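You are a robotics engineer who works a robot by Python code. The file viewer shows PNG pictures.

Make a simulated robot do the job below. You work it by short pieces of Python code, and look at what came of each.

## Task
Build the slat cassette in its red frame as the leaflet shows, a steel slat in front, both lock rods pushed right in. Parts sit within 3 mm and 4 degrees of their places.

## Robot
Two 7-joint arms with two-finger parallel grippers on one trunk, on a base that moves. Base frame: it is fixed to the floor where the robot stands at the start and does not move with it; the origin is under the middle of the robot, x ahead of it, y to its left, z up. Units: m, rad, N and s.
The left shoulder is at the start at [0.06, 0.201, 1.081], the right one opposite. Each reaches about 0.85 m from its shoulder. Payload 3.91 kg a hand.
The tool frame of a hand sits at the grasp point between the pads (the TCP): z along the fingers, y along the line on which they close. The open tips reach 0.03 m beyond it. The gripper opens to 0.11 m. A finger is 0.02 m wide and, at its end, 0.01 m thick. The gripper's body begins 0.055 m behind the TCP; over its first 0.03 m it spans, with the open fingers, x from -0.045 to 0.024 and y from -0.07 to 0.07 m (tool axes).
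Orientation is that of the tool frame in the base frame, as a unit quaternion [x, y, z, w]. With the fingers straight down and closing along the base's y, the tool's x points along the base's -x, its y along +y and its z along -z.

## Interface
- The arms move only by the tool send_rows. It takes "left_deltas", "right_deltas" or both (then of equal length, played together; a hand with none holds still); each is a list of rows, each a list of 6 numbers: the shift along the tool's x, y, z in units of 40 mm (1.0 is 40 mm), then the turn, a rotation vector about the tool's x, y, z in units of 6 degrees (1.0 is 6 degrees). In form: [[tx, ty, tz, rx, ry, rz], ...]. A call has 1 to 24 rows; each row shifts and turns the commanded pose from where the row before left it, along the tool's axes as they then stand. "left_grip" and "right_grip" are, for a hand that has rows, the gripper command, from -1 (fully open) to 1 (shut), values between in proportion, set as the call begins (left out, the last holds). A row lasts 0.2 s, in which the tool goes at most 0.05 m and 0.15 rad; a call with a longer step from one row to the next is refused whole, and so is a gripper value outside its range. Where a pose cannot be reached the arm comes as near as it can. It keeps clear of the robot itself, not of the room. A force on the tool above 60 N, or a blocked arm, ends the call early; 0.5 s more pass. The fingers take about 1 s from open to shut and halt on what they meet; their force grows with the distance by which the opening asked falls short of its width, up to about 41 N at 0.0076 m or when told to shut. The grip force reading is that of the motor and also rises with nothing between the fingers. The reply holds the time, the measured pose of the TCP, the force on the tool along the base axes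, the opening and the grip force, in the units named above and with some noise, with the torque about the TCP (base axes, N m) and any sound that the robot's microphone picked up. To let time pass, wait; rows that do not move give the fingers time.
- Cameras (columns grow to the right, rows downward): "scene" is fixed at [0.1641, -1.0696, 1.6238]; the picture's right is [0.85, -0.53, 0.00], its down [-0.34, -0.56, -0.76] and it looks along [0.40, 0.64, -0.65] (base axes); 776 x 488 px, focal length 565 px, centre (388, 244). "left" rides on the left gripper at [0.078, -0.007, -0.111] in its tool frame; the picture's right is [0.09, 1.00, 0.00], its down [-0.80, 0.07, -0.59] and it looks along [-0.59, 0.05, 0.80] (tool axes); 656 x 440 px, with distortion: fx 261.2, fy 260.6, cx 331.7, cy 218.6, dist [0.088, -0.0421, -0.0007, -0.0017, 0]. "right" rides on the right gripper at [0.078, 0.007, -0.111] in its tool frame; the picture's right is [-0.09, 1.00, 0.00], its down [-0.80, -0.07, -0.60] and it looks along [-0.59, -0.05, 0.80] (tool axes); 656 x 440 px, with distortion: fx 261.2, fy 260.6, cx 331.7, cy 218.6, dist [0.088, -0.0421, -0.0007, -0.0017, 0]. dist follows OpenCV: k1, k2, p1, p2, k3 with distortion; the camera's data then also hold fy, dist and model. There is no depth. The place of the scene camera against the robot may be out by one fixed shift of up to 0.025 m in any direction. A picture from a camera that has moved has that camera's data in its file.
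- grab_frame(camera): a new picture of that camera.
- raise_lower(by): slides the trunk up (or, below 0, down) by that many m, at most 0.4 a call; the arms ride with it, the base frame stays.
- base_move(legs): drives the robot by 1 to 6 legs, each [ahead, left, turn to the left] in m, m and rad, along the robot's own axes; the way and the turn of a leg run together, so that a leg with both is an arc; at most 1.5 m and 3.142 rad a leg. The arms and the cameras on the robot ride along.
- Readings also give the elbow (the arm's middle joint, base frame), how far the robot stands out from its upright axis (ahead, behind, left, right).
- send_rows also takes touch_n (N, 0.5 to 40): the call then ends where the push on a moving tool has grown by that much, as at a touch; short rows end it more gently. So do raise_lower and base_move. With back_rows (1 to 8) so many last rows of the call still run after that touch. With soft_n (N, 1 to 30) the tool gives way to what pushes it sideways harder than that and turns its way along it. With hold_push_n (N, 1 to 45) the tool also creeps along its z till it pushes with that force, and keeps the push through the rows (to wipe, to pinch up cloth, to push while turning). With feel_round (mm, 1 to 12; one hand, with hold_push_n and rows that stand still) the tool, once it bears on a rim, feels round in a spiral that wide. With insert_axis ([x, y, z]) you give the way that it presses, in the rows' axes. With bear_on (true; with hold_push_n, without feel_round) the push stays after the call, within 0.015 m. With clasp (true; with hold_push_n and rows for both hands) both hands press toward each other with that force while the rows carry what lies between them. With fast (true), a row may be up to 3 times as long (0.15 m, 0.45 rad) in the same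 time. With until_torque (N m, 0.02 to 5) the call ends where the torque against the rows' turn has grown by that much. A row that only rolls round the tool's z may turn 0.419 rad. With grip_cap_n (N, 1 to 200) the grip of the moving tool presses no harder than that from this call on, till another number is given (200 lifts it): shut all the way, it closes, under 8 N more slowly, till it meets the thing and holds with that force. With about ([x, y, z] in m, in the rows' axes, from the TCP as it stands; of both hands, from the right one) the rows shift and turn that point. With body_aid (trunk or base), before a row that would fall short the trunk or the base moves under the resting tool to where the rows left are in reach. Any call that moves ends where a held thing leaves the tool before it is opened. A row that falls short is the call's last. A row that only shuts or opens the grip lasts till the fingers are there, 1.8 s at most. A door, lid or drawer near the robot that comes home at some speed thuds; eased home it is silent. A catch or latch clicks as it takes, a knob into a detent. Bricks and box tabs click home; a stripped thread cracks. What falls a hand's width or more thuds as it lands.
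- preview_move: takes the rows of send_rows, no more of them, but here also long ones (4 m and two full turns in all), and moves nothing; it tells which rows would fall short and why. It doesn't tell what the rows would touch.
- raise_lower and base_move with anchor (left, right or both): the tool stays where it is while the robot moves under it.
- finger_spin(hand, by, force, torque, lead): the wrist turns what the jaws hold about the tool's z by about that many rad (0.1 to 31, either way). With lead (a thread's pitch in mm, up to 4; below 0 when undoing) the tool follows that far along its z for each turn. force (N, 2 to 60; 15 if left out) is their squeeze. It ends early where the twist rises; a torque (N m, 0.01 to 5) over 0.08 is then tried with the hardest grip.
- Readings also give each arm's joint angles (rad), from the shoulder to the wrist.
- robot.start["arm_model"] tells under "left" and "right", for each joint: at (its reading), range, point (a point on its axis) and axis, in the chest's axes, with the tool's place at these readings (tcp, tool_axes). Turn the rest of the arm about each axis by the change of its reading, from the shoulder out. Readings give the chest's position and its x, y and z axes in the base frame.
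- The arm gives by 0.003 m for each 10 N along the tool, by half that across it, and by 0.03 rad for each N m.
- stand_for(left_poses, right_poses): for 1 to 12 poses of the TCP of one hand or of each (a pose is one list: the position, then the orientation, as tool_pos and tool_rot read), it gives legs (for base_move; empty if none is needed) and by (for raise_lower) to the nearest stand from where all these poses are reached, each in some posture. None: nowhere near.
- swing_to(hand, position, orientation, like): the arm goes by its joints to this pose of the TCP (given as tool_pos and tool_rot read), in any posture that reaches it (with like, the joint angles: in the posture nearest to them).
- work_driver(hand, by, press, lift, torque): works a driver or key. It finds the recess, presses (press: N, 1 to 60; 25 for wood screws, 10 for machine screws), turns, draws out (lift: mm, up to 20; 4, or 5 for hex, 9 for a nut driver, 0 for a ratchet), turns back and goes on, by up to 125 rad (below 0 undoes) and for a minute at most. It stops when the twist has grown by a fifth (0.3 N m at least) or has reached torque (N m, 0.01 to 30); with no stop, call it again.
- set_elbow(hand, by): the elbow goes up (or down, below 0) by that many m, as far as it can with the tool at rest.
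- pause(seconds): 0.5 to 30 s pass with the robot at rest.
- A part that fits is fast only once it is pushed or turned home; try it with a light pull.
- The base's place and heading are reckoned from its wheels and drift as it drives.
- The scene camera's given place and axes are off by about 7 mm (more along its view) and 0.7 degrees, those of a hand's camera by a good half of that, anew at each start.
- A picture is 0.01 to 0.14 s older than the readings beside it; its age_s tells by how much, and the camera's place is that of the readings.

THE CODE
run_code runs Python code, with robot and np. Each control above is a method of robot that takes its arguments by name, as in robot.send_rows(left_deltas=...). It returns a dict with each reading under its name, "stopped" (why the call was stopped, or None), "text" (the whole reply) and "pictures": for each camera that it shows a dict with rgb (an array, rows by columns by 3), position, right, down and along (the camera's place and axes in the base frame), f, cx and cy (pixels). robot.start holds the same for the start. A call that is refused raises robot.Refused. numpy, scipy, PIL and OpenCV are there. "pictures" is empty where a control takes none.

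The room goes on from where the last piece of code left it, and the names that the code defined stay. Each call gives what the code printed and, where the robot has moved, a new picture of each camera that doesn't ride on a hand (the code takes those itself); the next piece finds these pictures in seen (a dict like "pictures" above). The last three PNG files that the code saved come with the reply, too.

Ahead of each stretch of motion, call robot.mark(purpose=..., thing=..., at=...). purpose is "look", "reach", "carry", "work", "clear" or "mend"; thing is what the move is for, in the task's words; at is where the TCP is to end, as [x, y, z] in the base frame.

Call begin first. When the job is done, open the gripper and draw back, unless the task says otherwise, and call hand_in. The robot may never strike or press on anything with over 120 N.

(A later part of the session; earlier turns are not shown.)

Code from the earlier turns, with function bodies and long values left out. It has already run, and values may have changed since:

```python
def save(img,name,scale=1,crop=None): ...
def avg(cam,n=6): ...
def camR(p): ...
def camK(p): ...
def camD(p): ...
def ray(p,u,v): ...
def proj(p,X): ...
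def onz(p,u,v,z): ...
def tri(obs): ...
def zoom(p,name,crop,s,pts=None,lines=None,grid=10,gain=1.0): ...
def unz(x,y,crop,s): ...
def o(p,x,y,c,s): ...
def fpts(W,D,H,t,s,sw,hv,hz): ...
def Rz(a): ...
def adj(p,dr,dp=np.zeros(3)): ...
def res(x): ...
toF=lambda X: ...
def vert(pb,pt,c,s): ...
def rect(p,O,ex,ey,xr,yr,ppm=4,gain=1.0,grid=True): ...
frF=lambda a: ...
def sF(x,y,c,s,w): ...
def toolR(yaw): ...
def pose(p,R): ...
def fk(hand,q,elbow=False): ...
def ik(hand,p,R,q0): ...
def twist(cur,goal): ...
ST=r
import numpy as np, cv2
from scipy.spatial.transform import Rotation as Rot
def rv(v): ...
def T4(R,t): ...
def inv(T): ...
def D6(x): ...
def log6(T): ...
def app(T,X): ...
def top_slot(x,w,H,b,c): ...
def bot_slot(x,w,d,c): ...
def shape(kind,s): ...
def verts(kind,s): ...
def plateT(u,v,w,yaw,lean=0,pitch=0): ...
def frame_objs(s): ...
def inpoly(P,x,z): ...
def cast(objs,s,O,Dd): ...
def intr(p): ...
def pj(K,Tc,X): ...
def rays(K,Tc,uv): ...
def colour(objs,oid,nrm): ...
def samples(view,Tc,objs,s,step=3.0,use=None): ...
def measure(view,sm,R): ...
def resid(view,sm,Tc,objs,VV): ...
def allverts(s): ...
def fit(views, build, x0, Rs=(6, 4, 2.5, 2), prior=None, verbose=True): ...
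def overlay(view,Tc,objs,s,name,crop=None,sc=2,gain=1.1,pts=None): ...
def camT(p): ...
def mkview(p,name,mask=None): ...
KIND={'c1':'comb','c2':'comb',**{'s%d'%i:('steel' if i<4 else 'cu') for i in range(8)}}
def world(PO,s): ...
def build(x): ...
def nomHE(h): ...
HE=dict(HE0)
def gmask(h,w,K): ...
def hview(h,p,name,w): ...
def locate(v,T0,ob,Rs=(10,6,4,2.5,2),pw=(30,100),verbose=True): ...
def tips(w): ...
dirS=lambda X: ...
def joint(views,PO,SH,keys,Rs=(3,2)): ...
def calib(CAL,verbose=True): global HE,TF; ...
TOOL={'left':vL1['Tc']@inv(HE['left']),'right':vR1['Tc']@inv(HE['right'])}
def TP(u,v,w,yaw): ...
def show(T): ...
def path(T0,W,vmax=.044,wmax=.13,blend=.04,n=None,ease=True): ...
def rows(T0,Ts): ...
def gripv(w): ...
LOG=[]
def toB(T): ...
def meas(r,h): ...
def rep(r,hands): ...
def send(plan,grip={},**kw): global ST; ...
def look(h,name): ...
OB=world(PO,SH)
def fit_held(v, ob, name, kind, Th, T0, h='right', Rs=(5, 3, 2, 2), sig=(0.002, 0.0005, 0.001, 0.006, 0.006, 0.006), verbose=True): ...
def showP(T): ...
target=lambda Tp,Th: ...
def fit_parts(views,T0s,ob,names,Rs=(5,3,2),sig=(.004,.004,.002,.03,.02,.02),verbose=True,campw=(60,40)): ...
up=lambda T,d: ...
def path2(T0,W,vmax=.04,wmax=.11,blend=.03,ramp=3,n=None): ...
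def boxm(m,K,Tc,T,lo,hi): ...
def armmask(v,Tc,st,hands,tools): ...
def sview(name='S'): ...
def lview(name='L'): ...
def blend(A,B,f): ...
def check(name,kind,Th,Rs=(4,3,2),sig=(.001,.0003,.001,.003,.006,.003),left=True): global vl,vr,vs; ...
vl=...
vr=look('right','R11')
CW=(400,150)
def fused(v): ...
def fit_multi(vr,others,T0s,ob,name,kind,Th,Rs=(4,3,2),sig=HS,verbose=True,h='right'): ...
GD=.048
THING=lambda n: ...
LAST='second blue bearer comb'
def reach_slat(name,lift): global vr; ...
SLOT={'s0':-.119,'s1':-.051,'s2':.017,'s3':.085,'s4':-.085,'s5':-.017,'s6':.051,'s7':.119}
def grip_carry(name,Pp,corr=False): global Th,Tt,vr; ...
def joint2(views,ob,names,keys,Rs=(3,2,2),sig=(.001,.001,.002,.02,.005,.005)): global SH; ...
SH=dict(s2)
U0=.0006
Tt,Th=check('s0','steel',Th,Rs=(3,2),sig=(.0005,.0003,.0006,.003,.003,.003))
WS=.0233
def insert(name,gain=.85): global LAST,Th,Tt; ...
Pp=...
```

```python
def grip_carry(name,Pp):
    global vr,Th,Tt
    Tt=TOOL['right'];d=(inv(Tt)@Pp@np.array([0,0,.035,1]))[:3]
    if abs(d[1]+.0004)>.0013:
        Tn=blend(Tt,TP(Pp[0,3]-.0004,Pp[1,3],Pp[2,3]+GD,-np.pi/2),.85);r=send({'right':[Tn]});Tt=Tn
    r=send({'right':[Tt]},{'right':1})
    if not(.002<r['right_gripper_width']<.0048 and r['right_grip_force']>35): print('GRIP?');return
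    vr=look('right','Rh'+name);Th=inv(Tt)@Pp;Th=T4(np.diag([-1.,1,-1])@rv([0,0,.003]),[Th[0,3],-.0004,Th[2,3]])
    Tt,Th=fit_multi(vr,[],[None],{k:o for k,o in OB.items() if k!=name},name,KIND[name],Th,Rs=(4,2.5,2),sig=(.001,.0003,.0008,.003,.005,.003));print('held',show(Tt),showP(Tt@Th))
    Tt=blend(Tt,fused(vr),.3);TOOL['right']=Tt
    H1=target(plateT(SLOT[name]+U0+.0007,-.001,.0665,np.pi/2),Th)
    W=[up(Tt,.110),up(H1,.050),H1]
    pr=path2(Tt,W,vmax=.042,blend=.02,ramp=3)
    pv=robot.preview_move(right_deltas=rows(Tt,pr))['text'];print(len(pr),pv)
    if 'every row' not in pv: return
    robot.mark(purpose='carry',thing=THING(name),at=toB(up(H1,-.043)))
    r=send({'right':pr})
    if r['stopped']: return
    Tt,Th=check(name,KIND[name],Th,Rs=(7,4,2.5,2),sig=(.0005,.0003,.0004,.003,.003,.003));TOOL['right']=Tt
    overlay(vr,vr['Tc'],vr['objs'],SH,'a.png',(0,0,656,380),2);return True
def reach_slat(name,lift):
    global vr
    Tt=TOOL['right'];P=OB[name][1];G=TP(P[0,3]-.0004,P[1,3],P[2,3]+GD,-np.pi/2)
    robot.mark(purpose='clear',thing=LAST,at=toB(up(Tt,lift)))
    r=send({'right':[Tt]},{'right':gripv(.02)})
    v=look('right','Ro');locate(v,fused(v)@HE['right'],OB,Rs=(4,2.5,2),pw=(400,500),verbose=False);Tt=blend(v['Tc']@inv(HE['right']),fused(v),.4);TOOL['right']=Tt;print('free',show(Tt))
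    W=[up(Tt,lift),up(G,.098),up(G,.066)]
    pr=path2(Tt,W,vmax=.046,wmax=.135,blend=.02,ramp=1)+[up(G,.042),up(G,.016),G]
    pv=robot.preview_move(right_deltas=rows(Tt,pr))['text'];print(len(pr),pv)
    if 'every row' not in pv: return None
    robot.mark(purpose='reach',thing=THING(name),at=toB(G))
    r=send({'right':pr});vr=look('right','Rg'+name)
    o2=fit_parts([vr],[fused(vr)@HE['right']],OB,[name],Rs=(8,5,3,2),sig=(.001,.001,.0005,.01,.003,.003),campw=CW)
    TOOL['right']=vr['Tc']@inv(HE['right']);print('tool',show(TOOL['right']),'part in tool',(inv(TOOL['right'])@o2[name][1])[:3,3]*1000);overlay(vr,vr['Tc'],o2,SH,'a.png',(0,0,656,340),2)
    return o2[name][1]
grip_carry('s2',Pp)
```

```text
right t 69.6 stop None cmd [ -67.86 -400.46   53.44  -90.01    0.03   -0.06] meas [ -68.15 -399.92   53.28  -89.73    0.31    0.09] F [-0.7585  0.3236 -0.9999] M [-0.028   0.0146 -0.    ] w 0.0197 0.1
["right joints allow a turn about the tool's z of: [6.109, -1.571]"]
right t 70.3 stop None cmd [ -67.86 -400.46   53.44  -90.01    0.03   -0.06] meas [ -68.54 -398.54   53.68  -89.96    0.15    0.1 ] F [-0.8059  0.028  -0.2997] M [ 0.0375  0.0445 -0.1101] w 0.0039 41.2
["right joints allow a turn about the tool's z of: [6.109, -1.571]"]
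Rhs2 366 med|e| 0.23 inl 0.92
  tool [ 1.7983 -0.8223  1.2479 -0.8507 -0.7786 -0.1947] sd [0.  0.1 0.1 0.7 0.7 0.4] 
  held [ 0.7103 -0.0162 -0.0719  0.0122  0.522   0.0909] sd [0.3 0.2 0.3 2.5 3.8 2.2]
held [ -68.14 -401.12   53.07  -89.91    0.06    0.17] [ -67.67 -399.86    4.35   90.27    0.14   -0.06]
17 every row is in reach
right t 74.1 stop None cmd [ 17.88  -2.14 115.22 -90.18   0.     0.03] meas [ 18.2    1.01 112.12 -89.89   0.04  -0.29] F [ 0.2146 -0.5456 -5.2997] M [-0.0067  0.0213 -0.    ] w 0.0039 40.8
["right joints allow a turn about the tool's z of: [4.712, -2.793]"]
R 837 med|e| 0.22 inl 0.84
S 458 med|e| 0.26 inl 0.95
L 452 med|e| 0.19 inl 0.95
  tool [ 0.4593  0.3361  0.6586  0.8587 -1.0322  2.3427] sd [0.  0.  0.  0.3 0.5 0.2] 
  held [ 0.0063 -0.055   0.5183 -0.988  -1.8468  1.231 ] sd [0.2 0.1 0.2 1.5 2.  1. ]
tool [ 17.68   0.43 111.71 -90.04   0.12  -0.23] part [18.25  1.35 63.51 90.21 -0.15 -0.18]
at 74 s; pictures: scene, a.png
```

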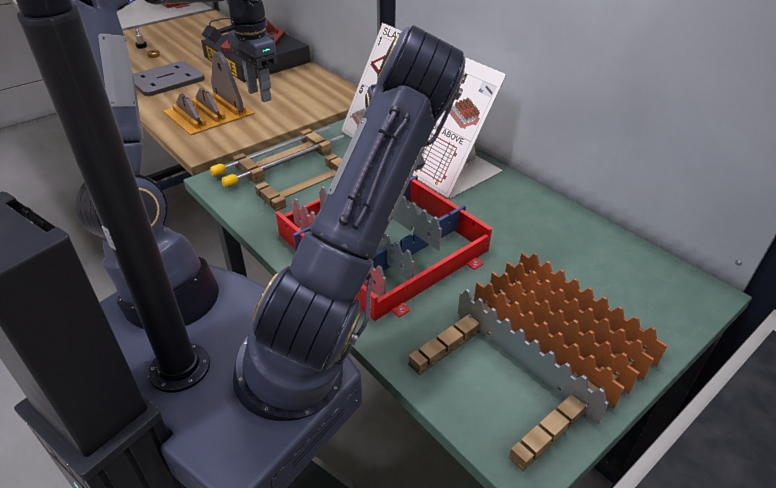

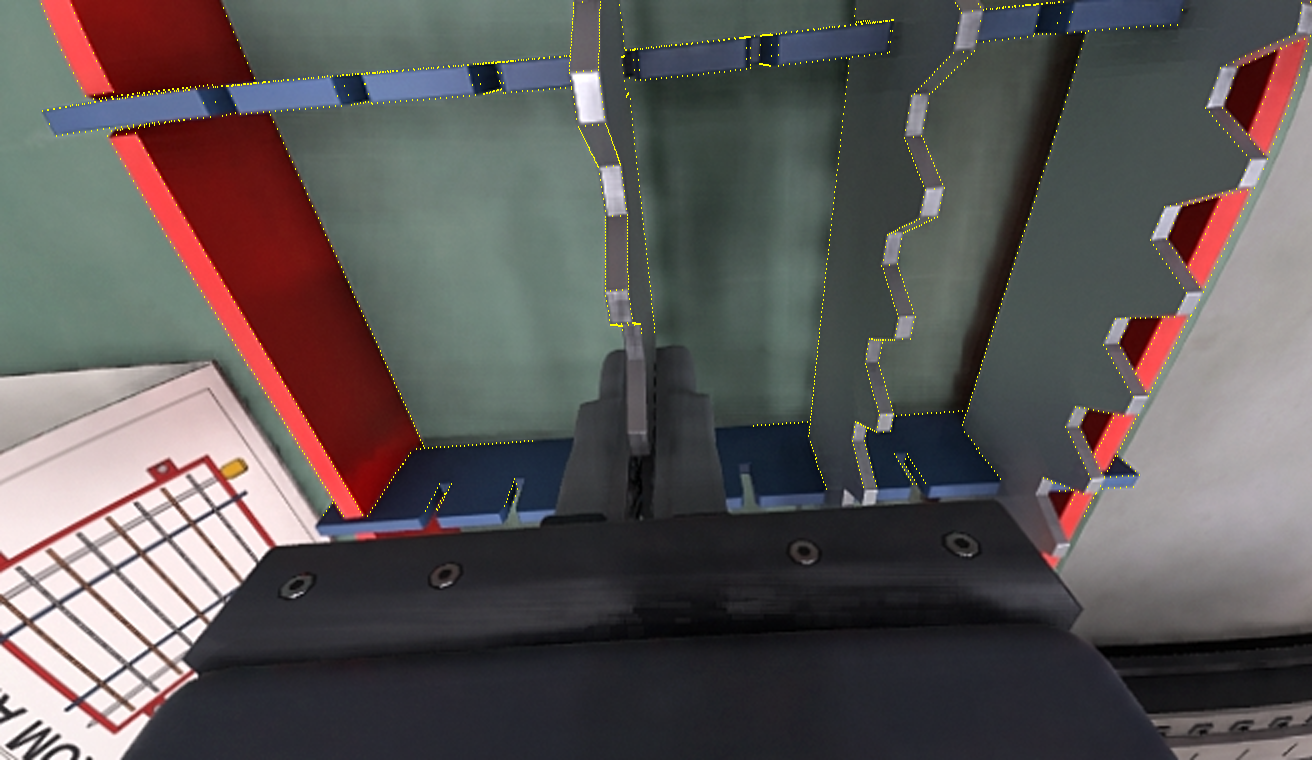

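```python
import inspect
def insert(name,gain=.85):
    global Tt,Th,LAST
    Tt=TOOL['right'];z0=(Tt@Th)[2,3]
    aim=blend(Tt,target(plateT(SLOT[name]+U0,-.0001,z0,np.pi/2),Th),gain)
    zs=[z0-.002]+[z for z in (.0655,.0605,.0555,.0505,.0455,.0405,.0355,.031,.027,.024,.0215,.019,.0165,.014) if z<z0-.004]
    r=send({'right':[up(aim,z-z0) for z in zs]},touch_n=9)
    Tt,Th=check(name,KIND[name],Th,Rs=(5,3,2),sig=(.0007,.0003,.0007,.003,.006,.003));TOOL['right']=Tt;LAST=THING(name)
    P=Tt@Th;ok=P[2,3]<.0252 and abs(P[2,0])<.012;print('SEATED' if ok else 'NOT SEATED')
    if ok: OB[name]=(KIND[name],plateT(P[0,3],P[1,3],WS,np.pi/2))
    overlay(vl,vl['Tc'],vl['objs'],SH,'b.png',(0,0,330,290),3)
    return ok
if insert('s2'): Pp=reach_slat('s3',.075)
```

```text
right t 77.2 stop stopped in row 13 (right hand): the force on the tool changed by as much as was asked; the commanded pose now lies on the row's line, as far along as the tool got cmd [ 17.39   0.4   71.22 -89.96   0.22   0.02] meas [ 17.39   0.4   71.22 -89.96   0.22   0.02] F [ 1.2661 -0.308  -3.6003] M [-0.1398  0.0124  0.03  ] w 0.0039 41.3
["right joints allow a turn about the tool's z of: [4.712, -2.793]", "stopped in row 13 (right hand): the force on the tool changed by as much as was asked; the commanded pose now lies on the row's line, as far along as the tool got"]
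R 627 med|e| 0.28 inl 0.84
S 463 med|e| 0.27 inl 0.94
L 409 med|e| 0.18 inl 0.94
  tool [ 1.5    -0.5029  0.0979  0.2494 -0.5273  1.5857] sd [0.  0.  0.  0.3 0.5 0.2] 
  held [ 0.1832  0.0035 -0.2525  0.1629 -1.6589  0.2609] sd [0.2 0.1 0.3 2.2 2.9 1.2]
tool [ 17.31  -0.9   71.45 -90.1    0.26   0.09] part [17.99  0.48 23.   90.17  0.26 -0.3 ]
SEATED
right t 78.0 stop None cmd [ 17.31  -0.9   71.45 -90.1    0.26   0.09] meas [ 17.1   -1.38  71.23 -90.37  -0.02  -0.05] F [-0.3917 -0.5453 -0.6994] M [-0.0016 -0.0099 -0.03  ] w 0.0198 0.1
["right joints allow a turn about the tool's z of: [4.712, -2.793]"]
free [ 16.79  -1.48  72.06 -90.49   0.13   0.01]
16 every row is in reach
right t 81.7 stop None cmd [ -26.32 -400.09   53.08  -90.      0.      0.  ] meas [ -24.51 -398.12   53.36  -89.89   -0.1     0.04] F [-0.3475  0.3594 -0.4001] M [0.0048 0.0296 0.01  ] w 0.0198 0.0
["right joints allow a turn about the tool's z of: [5.934, -1.745]"]
Rgs3 409 med|e| 0.18 inl 0.89
s3 [ -25.44 -400.09    4.86   89.91    0.08   -0.54] sd [0.2 0.3 0.2 4.5 2.6 1.7]
tool [ -23.   -399.78   53.55  -89.82   -0.29    0.15] part in tool [ 0.4313  2.1906 48.7   ]
at 82 s; pictures: scene, b.png, a.png
```

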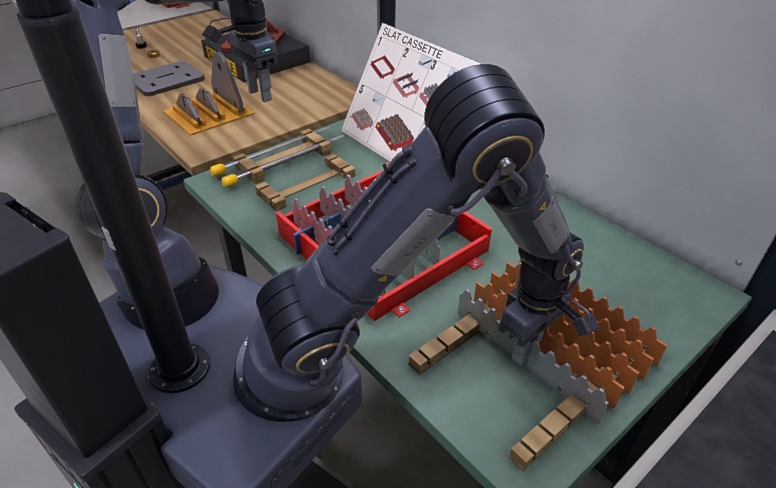

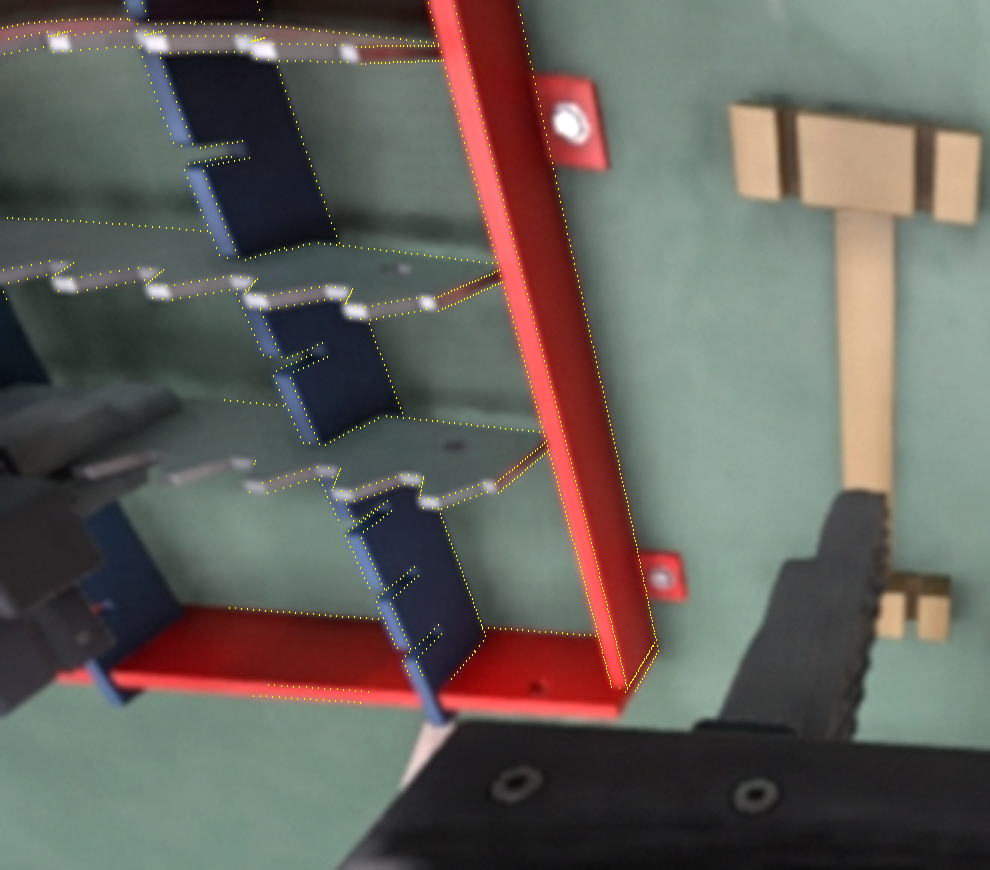

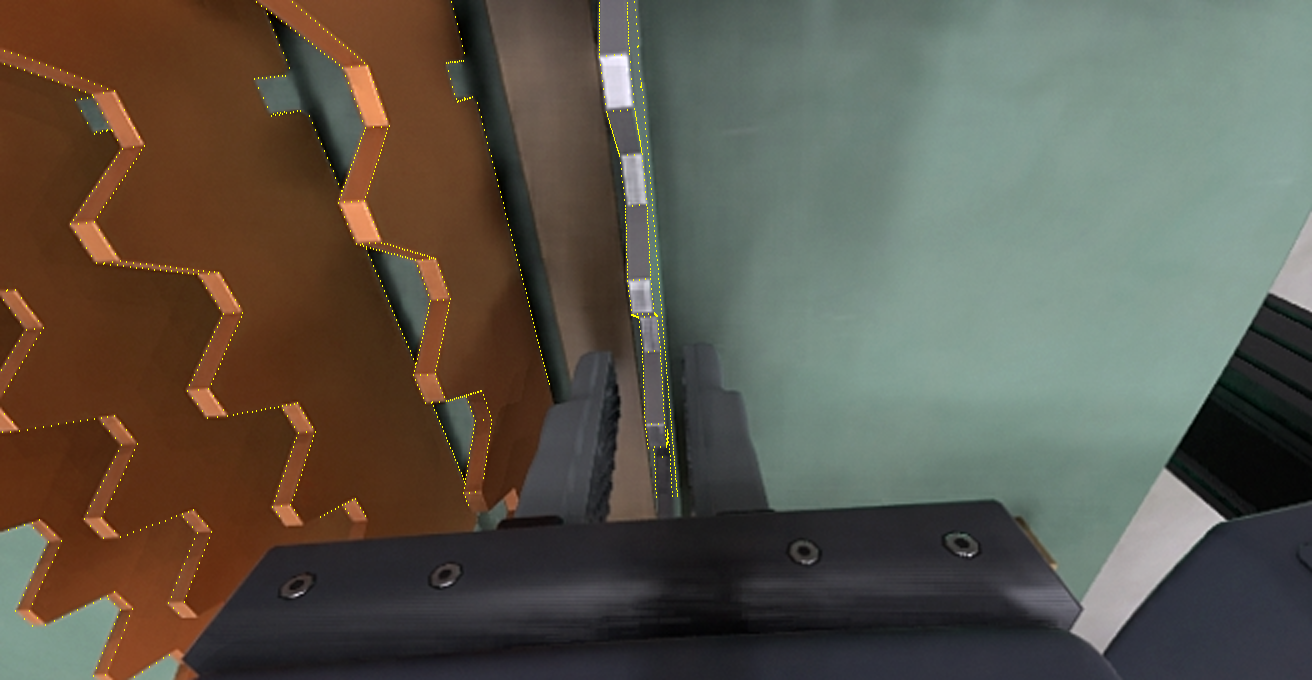

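```python
RC={'right':rv(np.radians([-.05,0,.38]))@toolR(-np.pi/2),'left':None}
def rows2(h,Ts):
    T0=TOOL[h];R=RC[h] if RC[h] is not None else T0[:3,:3];out=[]
    for T in Ts:
        dR=T0[:3,:3].T@T[:3,:3];out.append([float(a) for a in np.r_[R.T@(T[:3,3]-T0[:3,3])/.04,Rot.from_matrix(dR).as_rotvec()/np.radians(6)]]);R=R@dR;T0=T
    return out,R
MOVE={}
def send(plan,grip={},**kw):
    global ST
    rr={h:rows2(h,p) for h,p in plan.items()};a={h+'_deltas':rr[h][0] for h in plan};a.update({h+'_grip':g for h,g in grip.items()})
    r=robot.send_rows(**a,**kw);ST=r;LOG.append(r)
    for h,p in plan.items():
        MOVE[h]=(TOOL[h][:3,3].copy(),p[-1][:3,3].copy())
        TOOL[h]=p[-1].copy() if not r['stopped'] else meas(r,h)
        if RC[h] is not None: RC[h]=rr[h][1] if not(r['stopped'] and 'now the measured' in r['stopped']) else TOOL[h][:3,:3].copy()
    rep(r,plan);return r
def learn(h,g=.45):
    a,b=MOVE[h];d=b-a
    if np.linalg.norm(d)>.25:
        w=np.cross(d,TOOL[h][:3,3]-b)/(d@d);RC[h]=rv(g*w)@RC[h];print('miss',((TOOL[h][:3,3]-b)*1000).round(1),'RC',show(T4(RC[h],np.zeros(3)))[3:])
def grip_carry(name,Pp):
    global vr,Th,Tt
    Tt=TOOL['right'];d=(inv(Tt)@Pp@np.array([0,0,.035,1]))[:3]
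    if abs(d[1]+.0004)>.0015:
        Tn=blend(Tt,TP(Pp[0,3]-.0004,Pp[1,3],Pp[2,3]+GD,-np.pi/2),.85);r=send({'right':[Tn]});Tt=Tn
    r=send({'right':[Tt]},{'right':1})
    if not(.002<r['right_gripper_width']<.0048 and r['right_grip_force']>35): print('GRIP?');return
    vr=look('right','Rh'+name);Th=inv(Tt)@Pp;Th=T4(np.diag([-1.,1,-1])@rv([0,0,.003]),[Th[0,3],-.0004,Th[2,3]])
    Tt,Th=fit_multi(vr,[],[None],{k:o for k,o in OB.items() if k!=name},name,KIND[name],Th,Rs=(4,2.5,2),sig=(.001,.0003,.0008,.003,.005,.003));print('held',show(Tt),showP(Tt@Th))
    TOOL['right']=Tt
    H1=target(plateT(SLOT[name]+U0,-.0005,.068,np.pi/2),Th)
    W=[up(Tt,.110),up(H1,.050),H1]
    pr=path2(Tt,W,vmax=.042,blend=.02,ramp=3)
    pv=robot.preview_move(right_deltas=rows(Tt,pr))['text'];print(len(pr),pv)
    if 'every row' not in pv: return
    robot.mark(purpose='carry',thing=THING(name),at=toB(up(H1,-.0447)))
    r=send({'right':pr})
    if r['stopped']: return
    Tt,Th=check(name,KIND[name],Th,Rs=(7,4,2.5,2),sig=(.0005,.0003,.0004,.003,.003,.003));TOOL['right']=Tt;learn('right')
    overlay(vr,vr['Tc'],vr['objs'],SH,'a.png',(0,0,656,380),2);return True
def reach_slat(name,lift):
    global vr
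    Tt=TOOL['right'];P=OB[name][1];G=TP(P[0,3]-.0004,P[1,3],P[2,3]+GD,-np.pi/2)
    robot.mark(purpose='clear',thing=LAST,at=toB(up(Tt,lift)))
    r=send({'right':[Tt]},{'right':gripv(.02)})
    v=look('right','Ro');locate(v,fused(v)@HE['right'],OB,Rs=(4,2.5,2),pw=(400,500),verbose=False);Tt=v['Tc']@inv(HE['right']);TOOL['right']=Tt;print('free',show(Tt))
    W=[up(Tt,lift),up(G,.098),up(G,.066)]
    pr=path2(Tt,W,vmax=.046,wmax=.135,blend=.02,ramp=1)+[up(G,.042),up(G,.016),G]
    pv=robot.preview_move(right_deltas=rows(Tt,pr))['text'];print(len(pr),pv)
    if 'every row' not in pv: return None
    robot.mark(purpose='reach',thing=THING(name),at=toB(G))
    r=send({'right':pr});vr=look('right','Rg'+name)
    o2=fit_parts([vr],[fused(vr)@HE['right']],OB,[name],Rs=(8,5,3,2),sig=(.001,.001,.0005,.01,.003,.003),campw=CW)
    TOOL['right']=vr['Tc']@inv(HE['right']);learn('right');print('tool',show(TOOL['right']),'part in tool',(inv(TOOL['right'])@o2[name][1])[:3,3]*1000);overlay(vr,vr['Tc'],o2,SH,'a.png',(0,0,656,340),2)
    return o2[name][1]
grip_carry('s3',Pp)
```

```text
right t 82.2 stop None cmd [ -25.42 -400.04   52.96  -89.97   -0.04    0.02] meas [ -27.07 -398.93   52.47  -89.89   -0.11   -0.12] F [-0.3245 -0.7583 -0.1993] M [ 0.0182 -0.0131 -0.01  ] w 0.0198 0.0
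["right joints allow a turn about the tool's z of: [5.934, -1.745]"]
right t 83.2 stop None cmd [ -25.42 -400.04   52.96  -89.97   -0.04    0.02] meas [ -27.39 -398.37   52.47  -89.89   -0.11   -0.12] F [-0.1727  1.4457 -0.1011] M [-0.0118  0.0525 -0.08  ] w 0.0037 41.4
["right joints allow a turn about the tool's z of: [5.934, -1.745]"]
Rhs3 355 med|e| 0.18 inl 0.95
  tool [ 1.4018 -0.8936 -0.5827 -2.0292 -1.634   0.0207] sd [0.  0.1 0.1 0.7 0.7 0.4] 
  held [ 0.3322 -0.0412 -0.3303  0.1063 -2.2279 -0.1728] sd [0.3 0.2 0.3 2.5 3.7 2.1]
held [ -26.28 -400.31   53.08  -89.93   -0.2    -0.04] [ -26.01 -400.07    4.64   90.23    0.08    0.2 ]
17 every row is in reach
right t 87.1 stop None cmd [ 85.15  -0.66 116.43 -90.16   0.01  -0.13] meas [ 84.8   -1.19 114.5  -89.89   0.6   -0.42] F [-0.5081 -0.6316 -4.8993] M [ 0.0067 -0.0213  0.    ] w 0.0037 41.1
["right joints allow a turn about the tool's z of: [4.538, -2.618]"]
R 615 med|e| 0.24 inl 0.81
S 370 med|e| 0.27 inl 0.96
L 463 med|e| 0.23 inl 0.90
  tool [ 0.5229 -1.1084  0.3109 -4.1752  1.4356  2.4979] sd [0.1 0.1 0.1 0.6 0.6 0.3] 
  held [ 0.0246 -0.1412  0.3458 -0.7455 -1.1656 -0.0241] sd [0.2 0.2 0.2 2.3 2.2 1.5]
tool [ 85.78  -1.69 113.83 -90.03   0.23  -0.45] part [86.55 -1.78 65.75 90.13 -0.26 -0.26]
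miss [ 0.6 -1.  -2.6] RC [-90.06   0.41  -0.4 ]
at 87 s; pictures: scene, a.png
```

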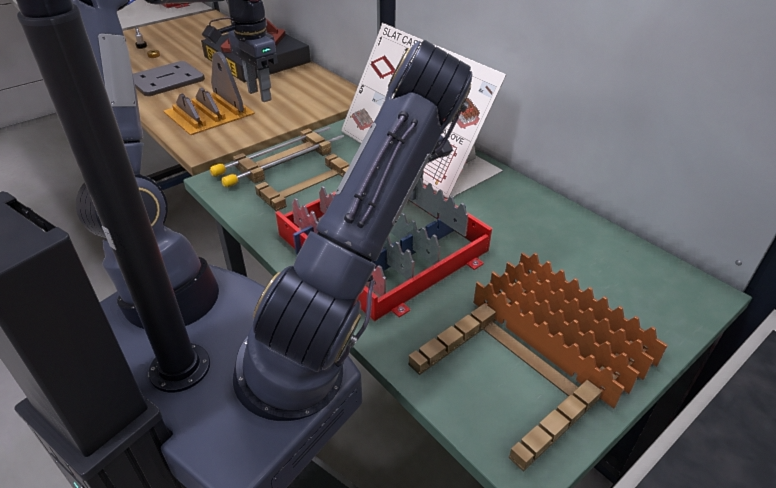

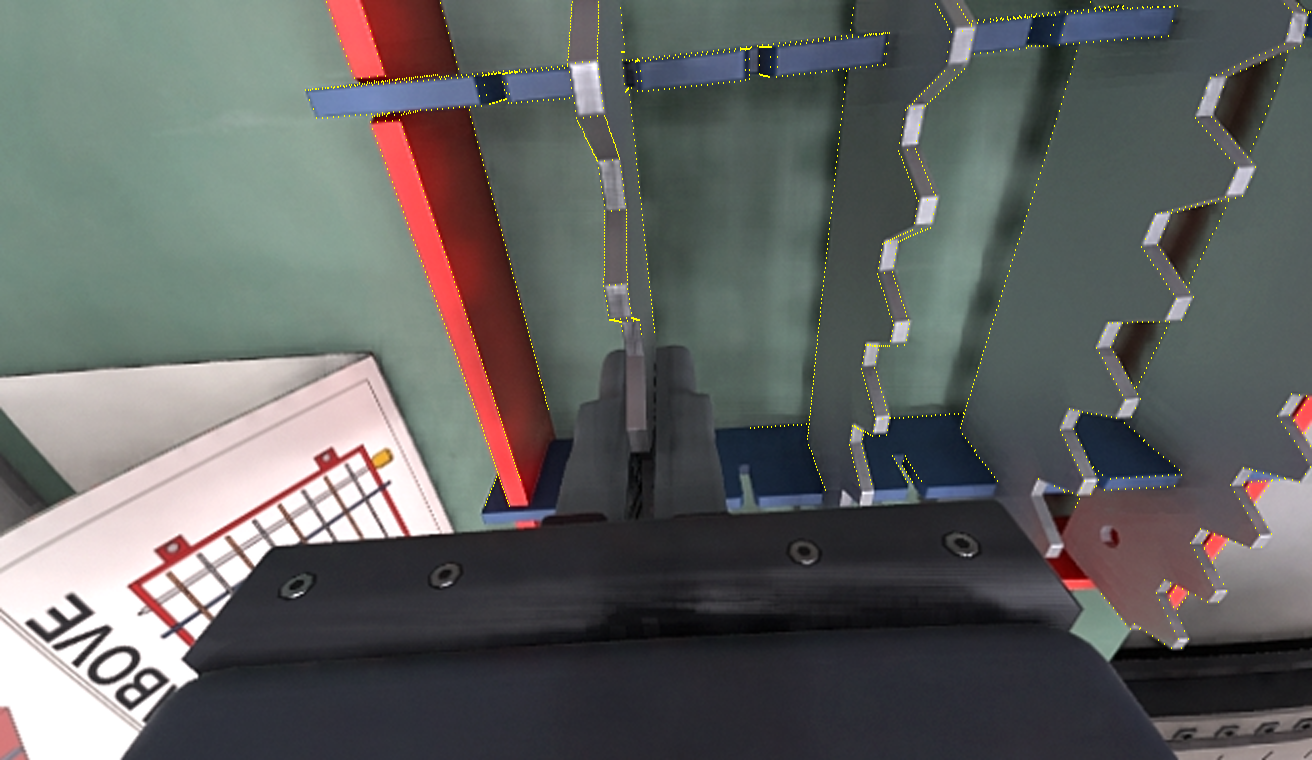

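```python
if insert('s3'): Pp=reach_slat('s4',.075)
```

```text
right t 90.4 stop stopped in row 14 (right hand): the force on the tool changed by as much as was asked; the commanded pose now lies on the row's line, as far along as the tool got cmd [ 84.69   1.33  71.8  -90.05   0.05  -0.13] meas [ 84.69   1.33  71.8  -90.05   0.05  -0.13] F [ 0.0305  0.195  -3.0002] M [-0.028   0.0146 -0.02  ] w 0.0037 41.0
["right joints allow a turn about the tool's z of: [4.538, -2.618]", "stopped in row 14 (right hand): the force on the tool changed by as much as was asked; the commanded pose now lies on the row's line, as far along as the tool got"]
R 537 med|e| 0.35 inl 0.74
S 389 med|e| 0.27 inl 0.97
L 468 med|e| 0.21 inl 0.91
  tool [ 0.917  -0.5789  0.6609 -0.7928  1.2163  1.2201] sd [0.  0.  0.  0.5 0.6 0.2] 
  held [ 0.1145  0.0097  0.541   0.2457 -5.0941 -0.86  ] sd [0.2 0.2 0.3 2.3 3.1 1.4]
tool [ 84.97  -0.12  71.01 -90.14  -0.01  -0.26] part [85.53  0.07 23.46 89.97  0.23 -0.01]
SEATED
right t 91.1 stop None cmd [ 84.97  -0.12  71.01 -90.14  -0.01  -0.26] meas [ 85.     1.38  72.2  -90.05   0.05  -0.13] F [ 0.0701 -0.8223 -0.7994] M [-0.0099  0.0016  0.    ] w 0.0199 0.0
["right joints allow a turn about the tool's z of: [4.538, -2.618]"]
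free [ 85.3    0.02  71.43 -90.14  -0.05  -0.31]
16 every row is in reach
right t 94.7 stop None cmd [  15.24 -400.21   53.08  -90.      0.      0.  ] meas [  14.19 -400.6    52.55  -90.05   -0.09    0.2 ] F [ 0.2605  0.3622 -1.2004] M [-0.0114 -0.0083  0.03  ] w 0.0199 0.1
["right joints allow a turn about the tool's z of: [5.76, -1.745]"]
Rgs4 339 med|e| 0.19 inl 0.94
s4 [  15.64 -400.14    4.77   89.97    0.03    0.31] sd [0.2 0.3 0.3 4.3 2.5 1.8]
miss [-1.  -0.8 -0.9] RC [-90.08   0.24   0.18]
tool [  14.23 -400.97   52.16  -90.     -0.18    0.25] part in tool [-0.621  -1.5654 47.3885]
at 95 s; pictures: scene, b.png, a.png
```

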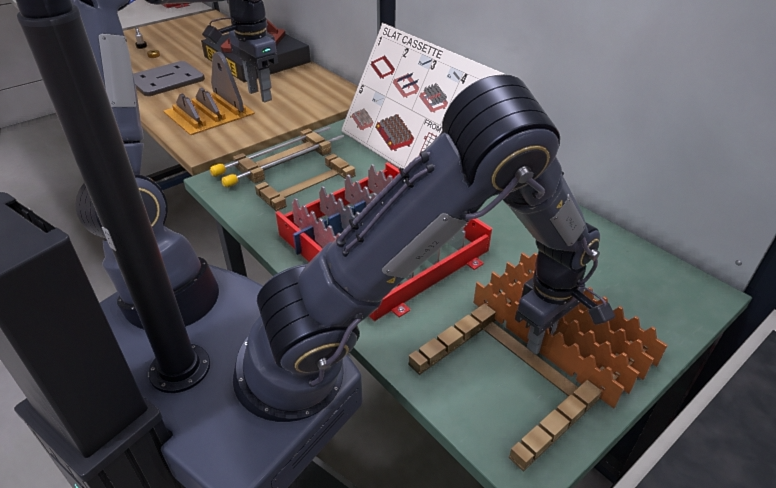

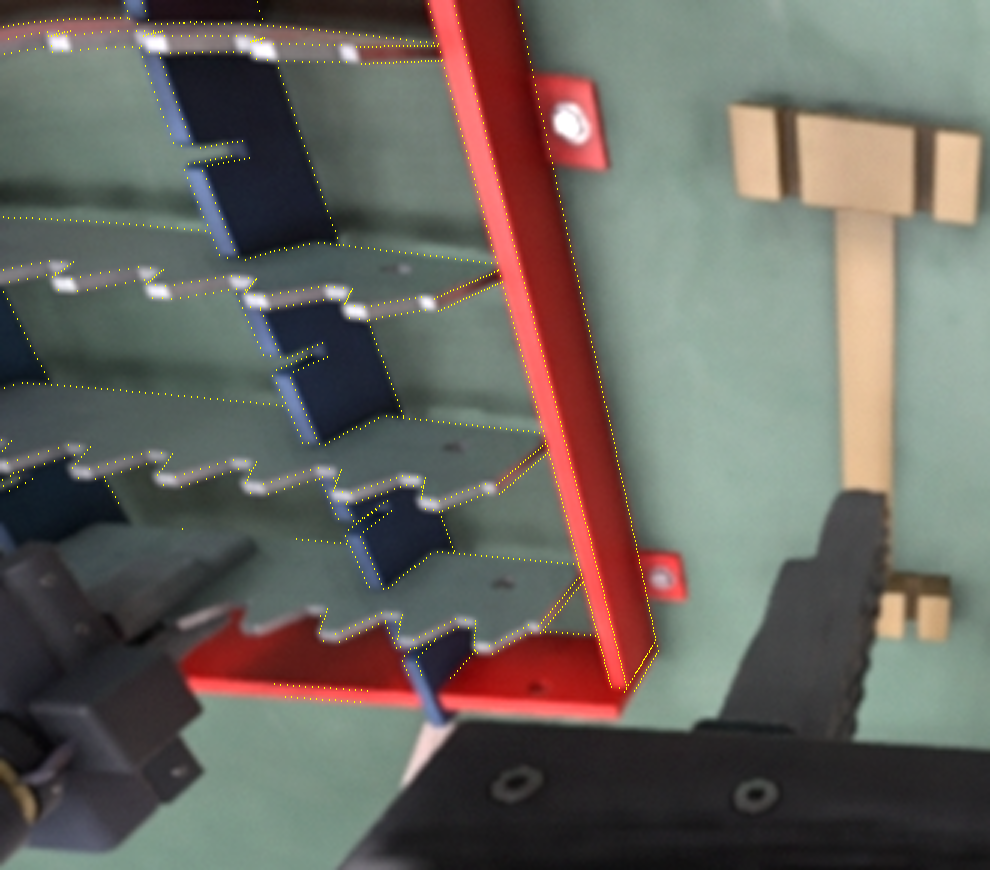

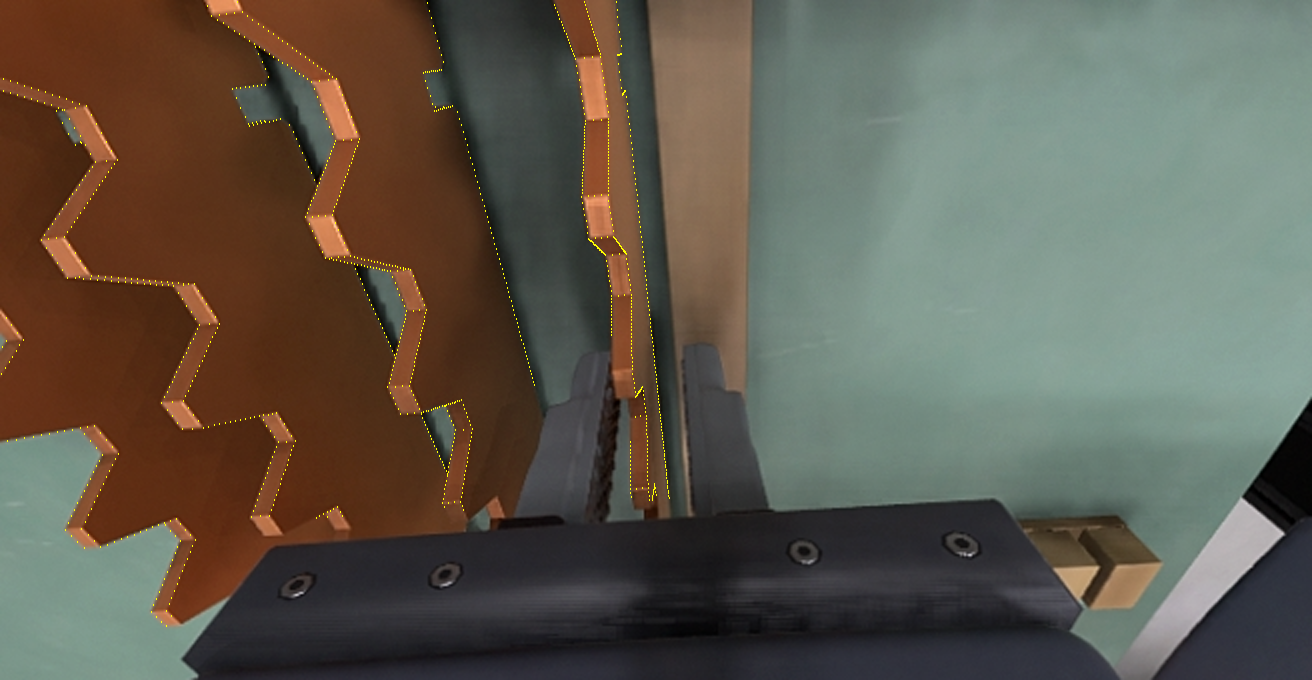

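```python
grip_carry('s4',Pp)
```

```text
right t 95.9 stop None cmd [  14.23 -400.97   52.16  -90.     -0.18    0.25] meas [  14.36 -400.12   52.75  -90.05   -0.09    0.2 ] F [ 1.2554 -1.0118  0.3003] M [-0.0344 -0.0249 -0.02  ] w 0.0042 41.2
["right joints allow a turn about the tool's z of: [5.76, -1.745]"]
Rhs4 322 med|e| 0.17 inl 0.96
  tool [ 1.3337 -0.4531  0.4834 -2.1016 -1.007  -0.6195] sd [0.  0.1 0.1 0.8 0.8 0.5] 
  held [ 0.8486 -0.076  -0.0343  0.3793  0.5676 -0.4382] sd [0.2 0.2 0.4 2.4 3.7 2.2]
held [  14.74 -401.64   52.28  -90.01   -0.18    0.26] [  15.07 -399.95    4.86   90.13    0.23    0.2 ]
17 every row is in reach
right t 99.7 stop None cmd [-84.9   -2.   115.42 -90.15   0.02   0.03] meas [-85.62  -0.93 115.67 -90.21   0.3   -0.07] F [ 0.0094  0.7012 -7.2006] M [-0.0344 -0.0249 -0.02  ] w 0.0042 41.2
["right joints allow a turn about the tool's z of: [4.712, -3.142]"]
R 808 med|e| 0.33 inl 0.88
S 363 med|e| 0.25 inl 0.97
L 660 med|e| 0.24 inl 0.91
  tool [ 0.27   -0.6669 -0.7477  0.3084  0.9747  0.0947] sd [0.  0.  0.1 0.4 0.6 0.2] 
  held [ 0.082  -0.0442  0.2323 -1.0001 -1.7667  0.2416] sd [0.1 0.1 0.2 1.4 1.9 0.7]
tool [-85.09  -1.53 116.05 -90.33   0.32  -0.07] part [-84.3   -0.04  68.86  89.83  -0.    -0.36]
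miss [-0.2  0.5  0.6] RC [-90.21   0.43  -0.02]
at 100 s; pictures: scene, a.png
```

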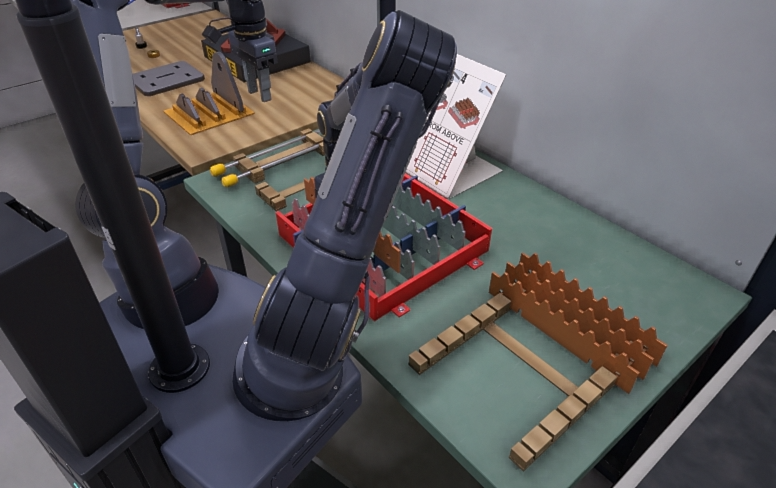

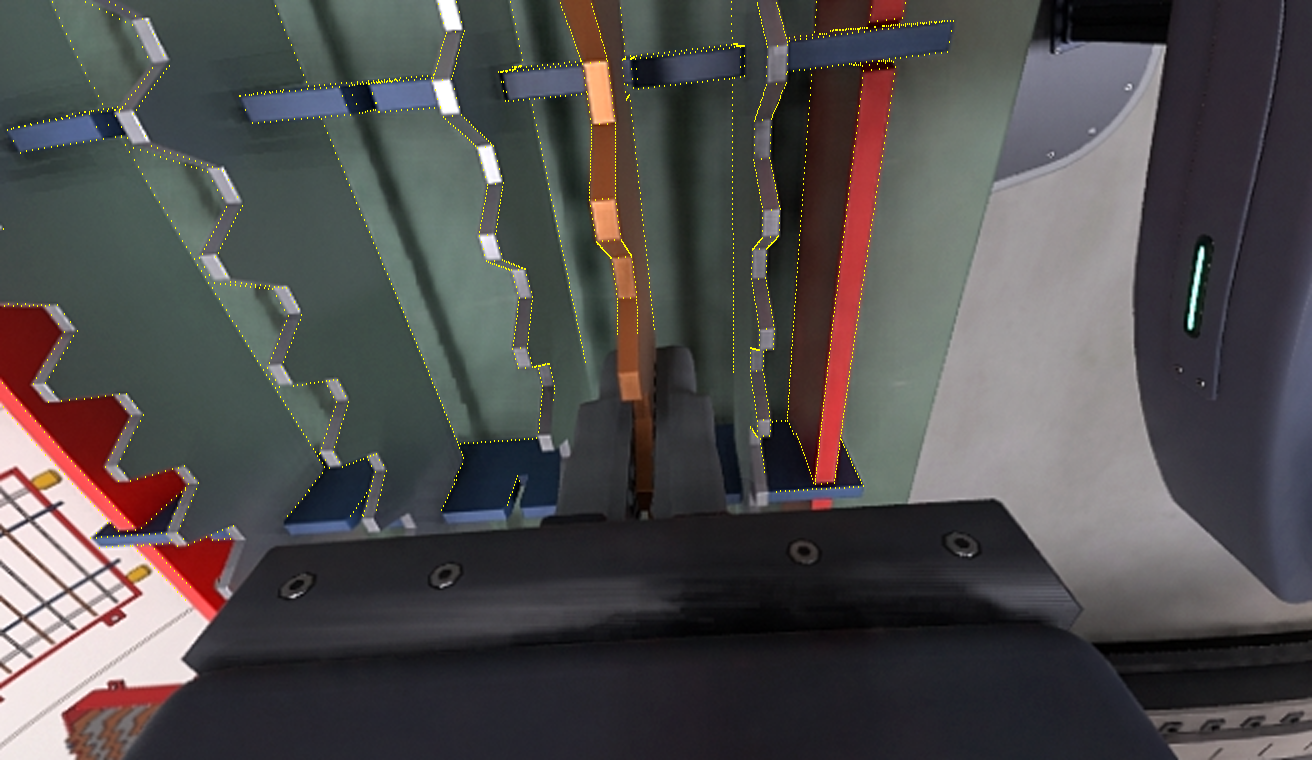

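```python
if insert('s4'): Pp=reach_slat('s5',.08)
```

```text
right t 102.8 stop stopped in row 13 (right hand): the force on the tool changed by as much as was asked; the commanded pose now lies on the row's line, as far along as the tool got cmd [-85.82  -0.23  71.47 -90.05   0.24   0.18] meas [-85.82  -0.23  71.47 -90.05   0.24   0.18] F [-1.1558  0.3826 -6.5998] M [-0.0016 -0.0099 -0.01  ] w 0.0042 41.1
["right joints allow a turn about the tool's z of: [4.712, -3.142]", "stopped in row 13 (right hand): the force on the tool changed by as much as was asked; the commanded pose now lies on the row's line, as far along as the tool got"]
R 657 med|e| 0.34 inl 0.79
S 371 med|e| 0.25 inl 0.98
L 617 med|e| 0.23 inl 0.91
  tool [ 0.8895 -0.4436  0.3462  0.4155  1.4884 -0.3174] sd [0.  0.  0.  0.4 0.6 0.3] 
  held [ 0.0629 -0.0686  0.1655  0.4646 -1.1253 -1.5417] sd [0.2 0.1 0.2 2.2 2.3 0.7]
tool [-85.44  -1.03  70.65 -90.05   0.2    0.1 ] part [-84.69   0.67  23.63  90.02   0.24  -0.21]
SEATED
right t 103.5 stop None cmd [-85.44  -1.03  70.65 -90.05   0.2    0.1 ] meas [-85.04   1.47  72.47 -90.05   0.15   0.1 ] F [-0.083   0.1143 -0.4001] M [ 0.028  -0.0146  0.01  ] w 0.0199 0.2
["right joints allow a turn about the tool's z of: [4.712, -3.142]"]
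free [-85.65   0.15  70.97 -90.04   0.15   0.05]
16 every row is in reach
right t 107.2 stop None cmd [  57.29 -400.15   53.08  -90.      0.      0.  ] meas [  55.65 -401.59   52.43  -90.05    0.08    0.19] F [-0.0636 -0.3952 -0.2997] M [-0.0115 -0.0083 -0.01  ] w 0.0199 0.1
["right joints allow a turn about the tool's z of: [5.76, -1.745]"]
Rgs5 274 med|e| 0.15 inl 0.90
s5 [  57.58 -400.08    4.85   90.04    0.06    0.21] sd [0.2 0.3 0.3 4.6 2.5 1.8]
miss [-1.1 -3.3 -0.5] RC [-90.16  -0.03  -0.04]
tool [  56.21 -403.41   52.55  -90.08   -0.      0.2 ] part in tool [-3.1722 -1.3589 47.7074]
at 107 s; pictures: scene, b.png, a.png
```

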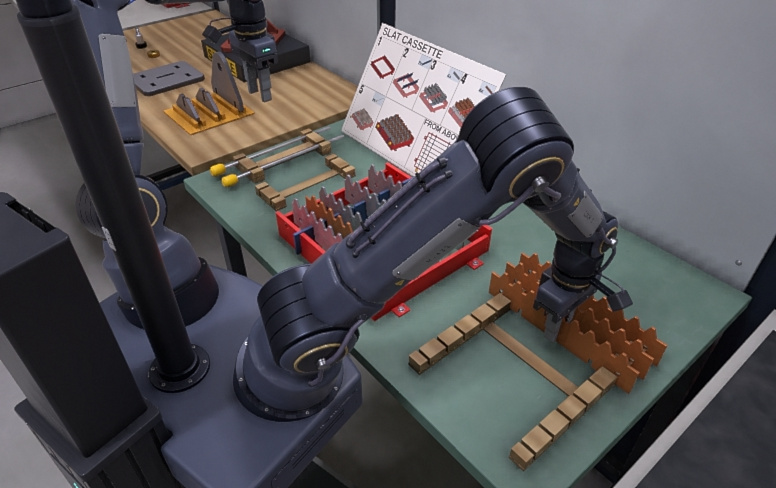

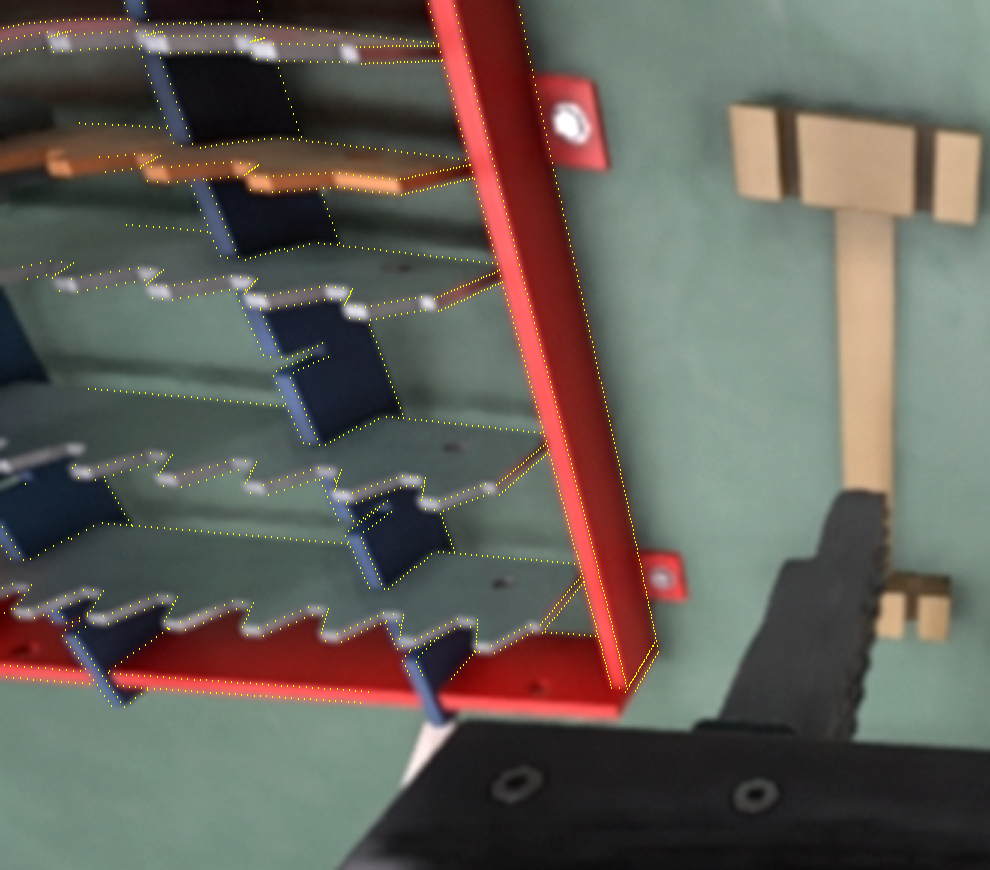

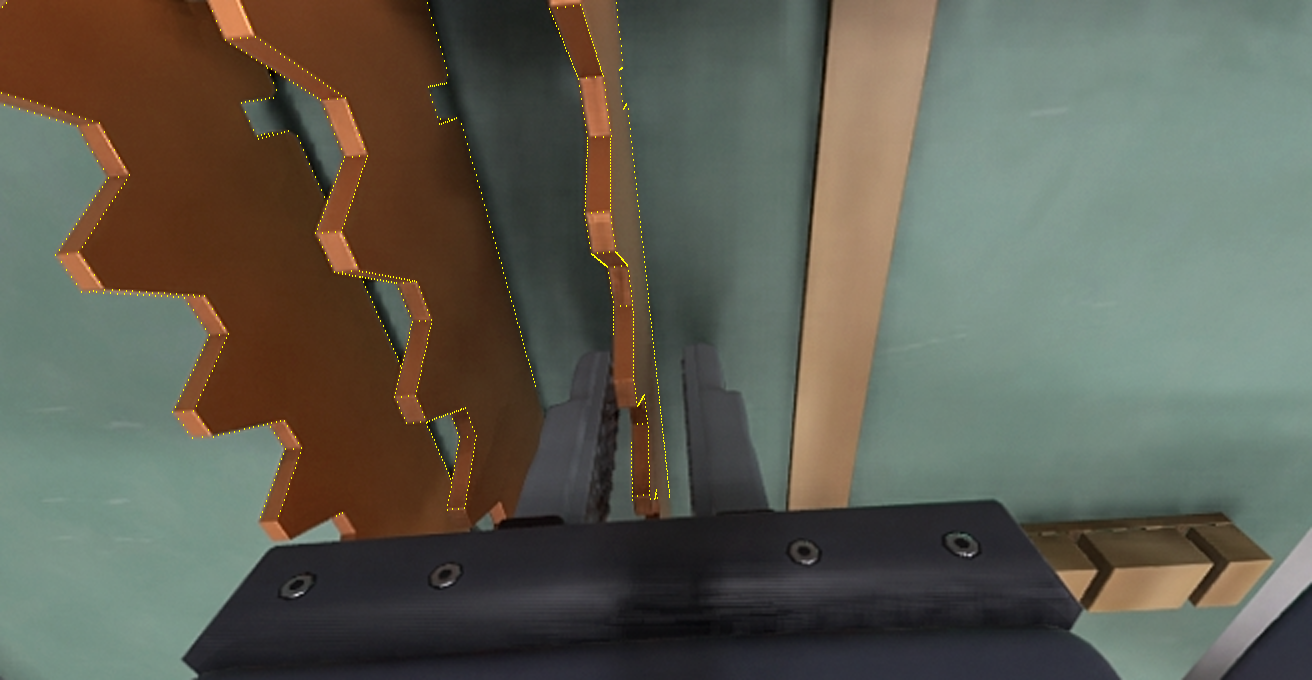

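```python
grip_carry('s5',Pp)
```

```text
right t 107.9 stop None cmd [  56.21 -403.41   52.55  -90.08   -0.      0.2 ] meas [  56.77 -400.96   53.03  -90.05    0.08    0.19] F [ 0.8692  0.3667 -0.0007] M [-0.0328 -0.015  -0.01  ] w 0.004 41.6
["right joints allow a turn about the tool's z of: [5.76, -1.745]"]
Rhs5 282 med|e| 0.17 inl 0.91
  tool [ 1.5138 -0.2838 -0.2474 -0.7743 -0.1409  0.1374] sd [0.1 0.1 0.1 1.1 1.  0.7] 
  held [-0.3763 -0.0296 -0.4034  0.2817 -0.9014 -0.1317] sd [0.2 0.2 0.5 2.3 3.7 2.2]
held [  56.72 -402.85   53.12  -90.08    0.03    0.18] [  57.17 -399.91    5.02   90.08    0.23   -0.01]
17 every row is in reach
right t 111.7 stop None cmd [-16.85  -3.25 116.11 -90.16   0.02  -0.05] meas [-17.4    0.66 115.04 -90.21  -0.04  -0.21] F [ 0.357   0.3421 -6.4004] M [-0.0162 -0.0379  0.    ] w 0.004 40.8
["right joints allow a turn about the tool's z of: [4.712, -2.967]"]
R 955 med|e| 0.32 inl 0.87
S 309 med|e| 0.24 inl 0.96
L 630 med|e| 0.25 inl 0.91
  tool [ 1.0714 -0.1972  0.5882 -0.9384 -2.2425  1.9179] sd [0.  0.  0.  0.3 0.5 0.2] 
  held [-0.0468  0.0263 -0.0062 -1.4352  0.7355  1.7258] sd [0.1 0.1 0.2 1.6 1.8 0.8]
tool [-17.23  -0.73 113.99 -90.32  -0.03  -0.05] part [-16.84   1.97  65.87  89.94  -0.04  -0.03]
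miss [-0.4  2.5 -2.1] RC [-90.24  -0.01  -0.43]
at 112 s; pictures: scene, a.png
```

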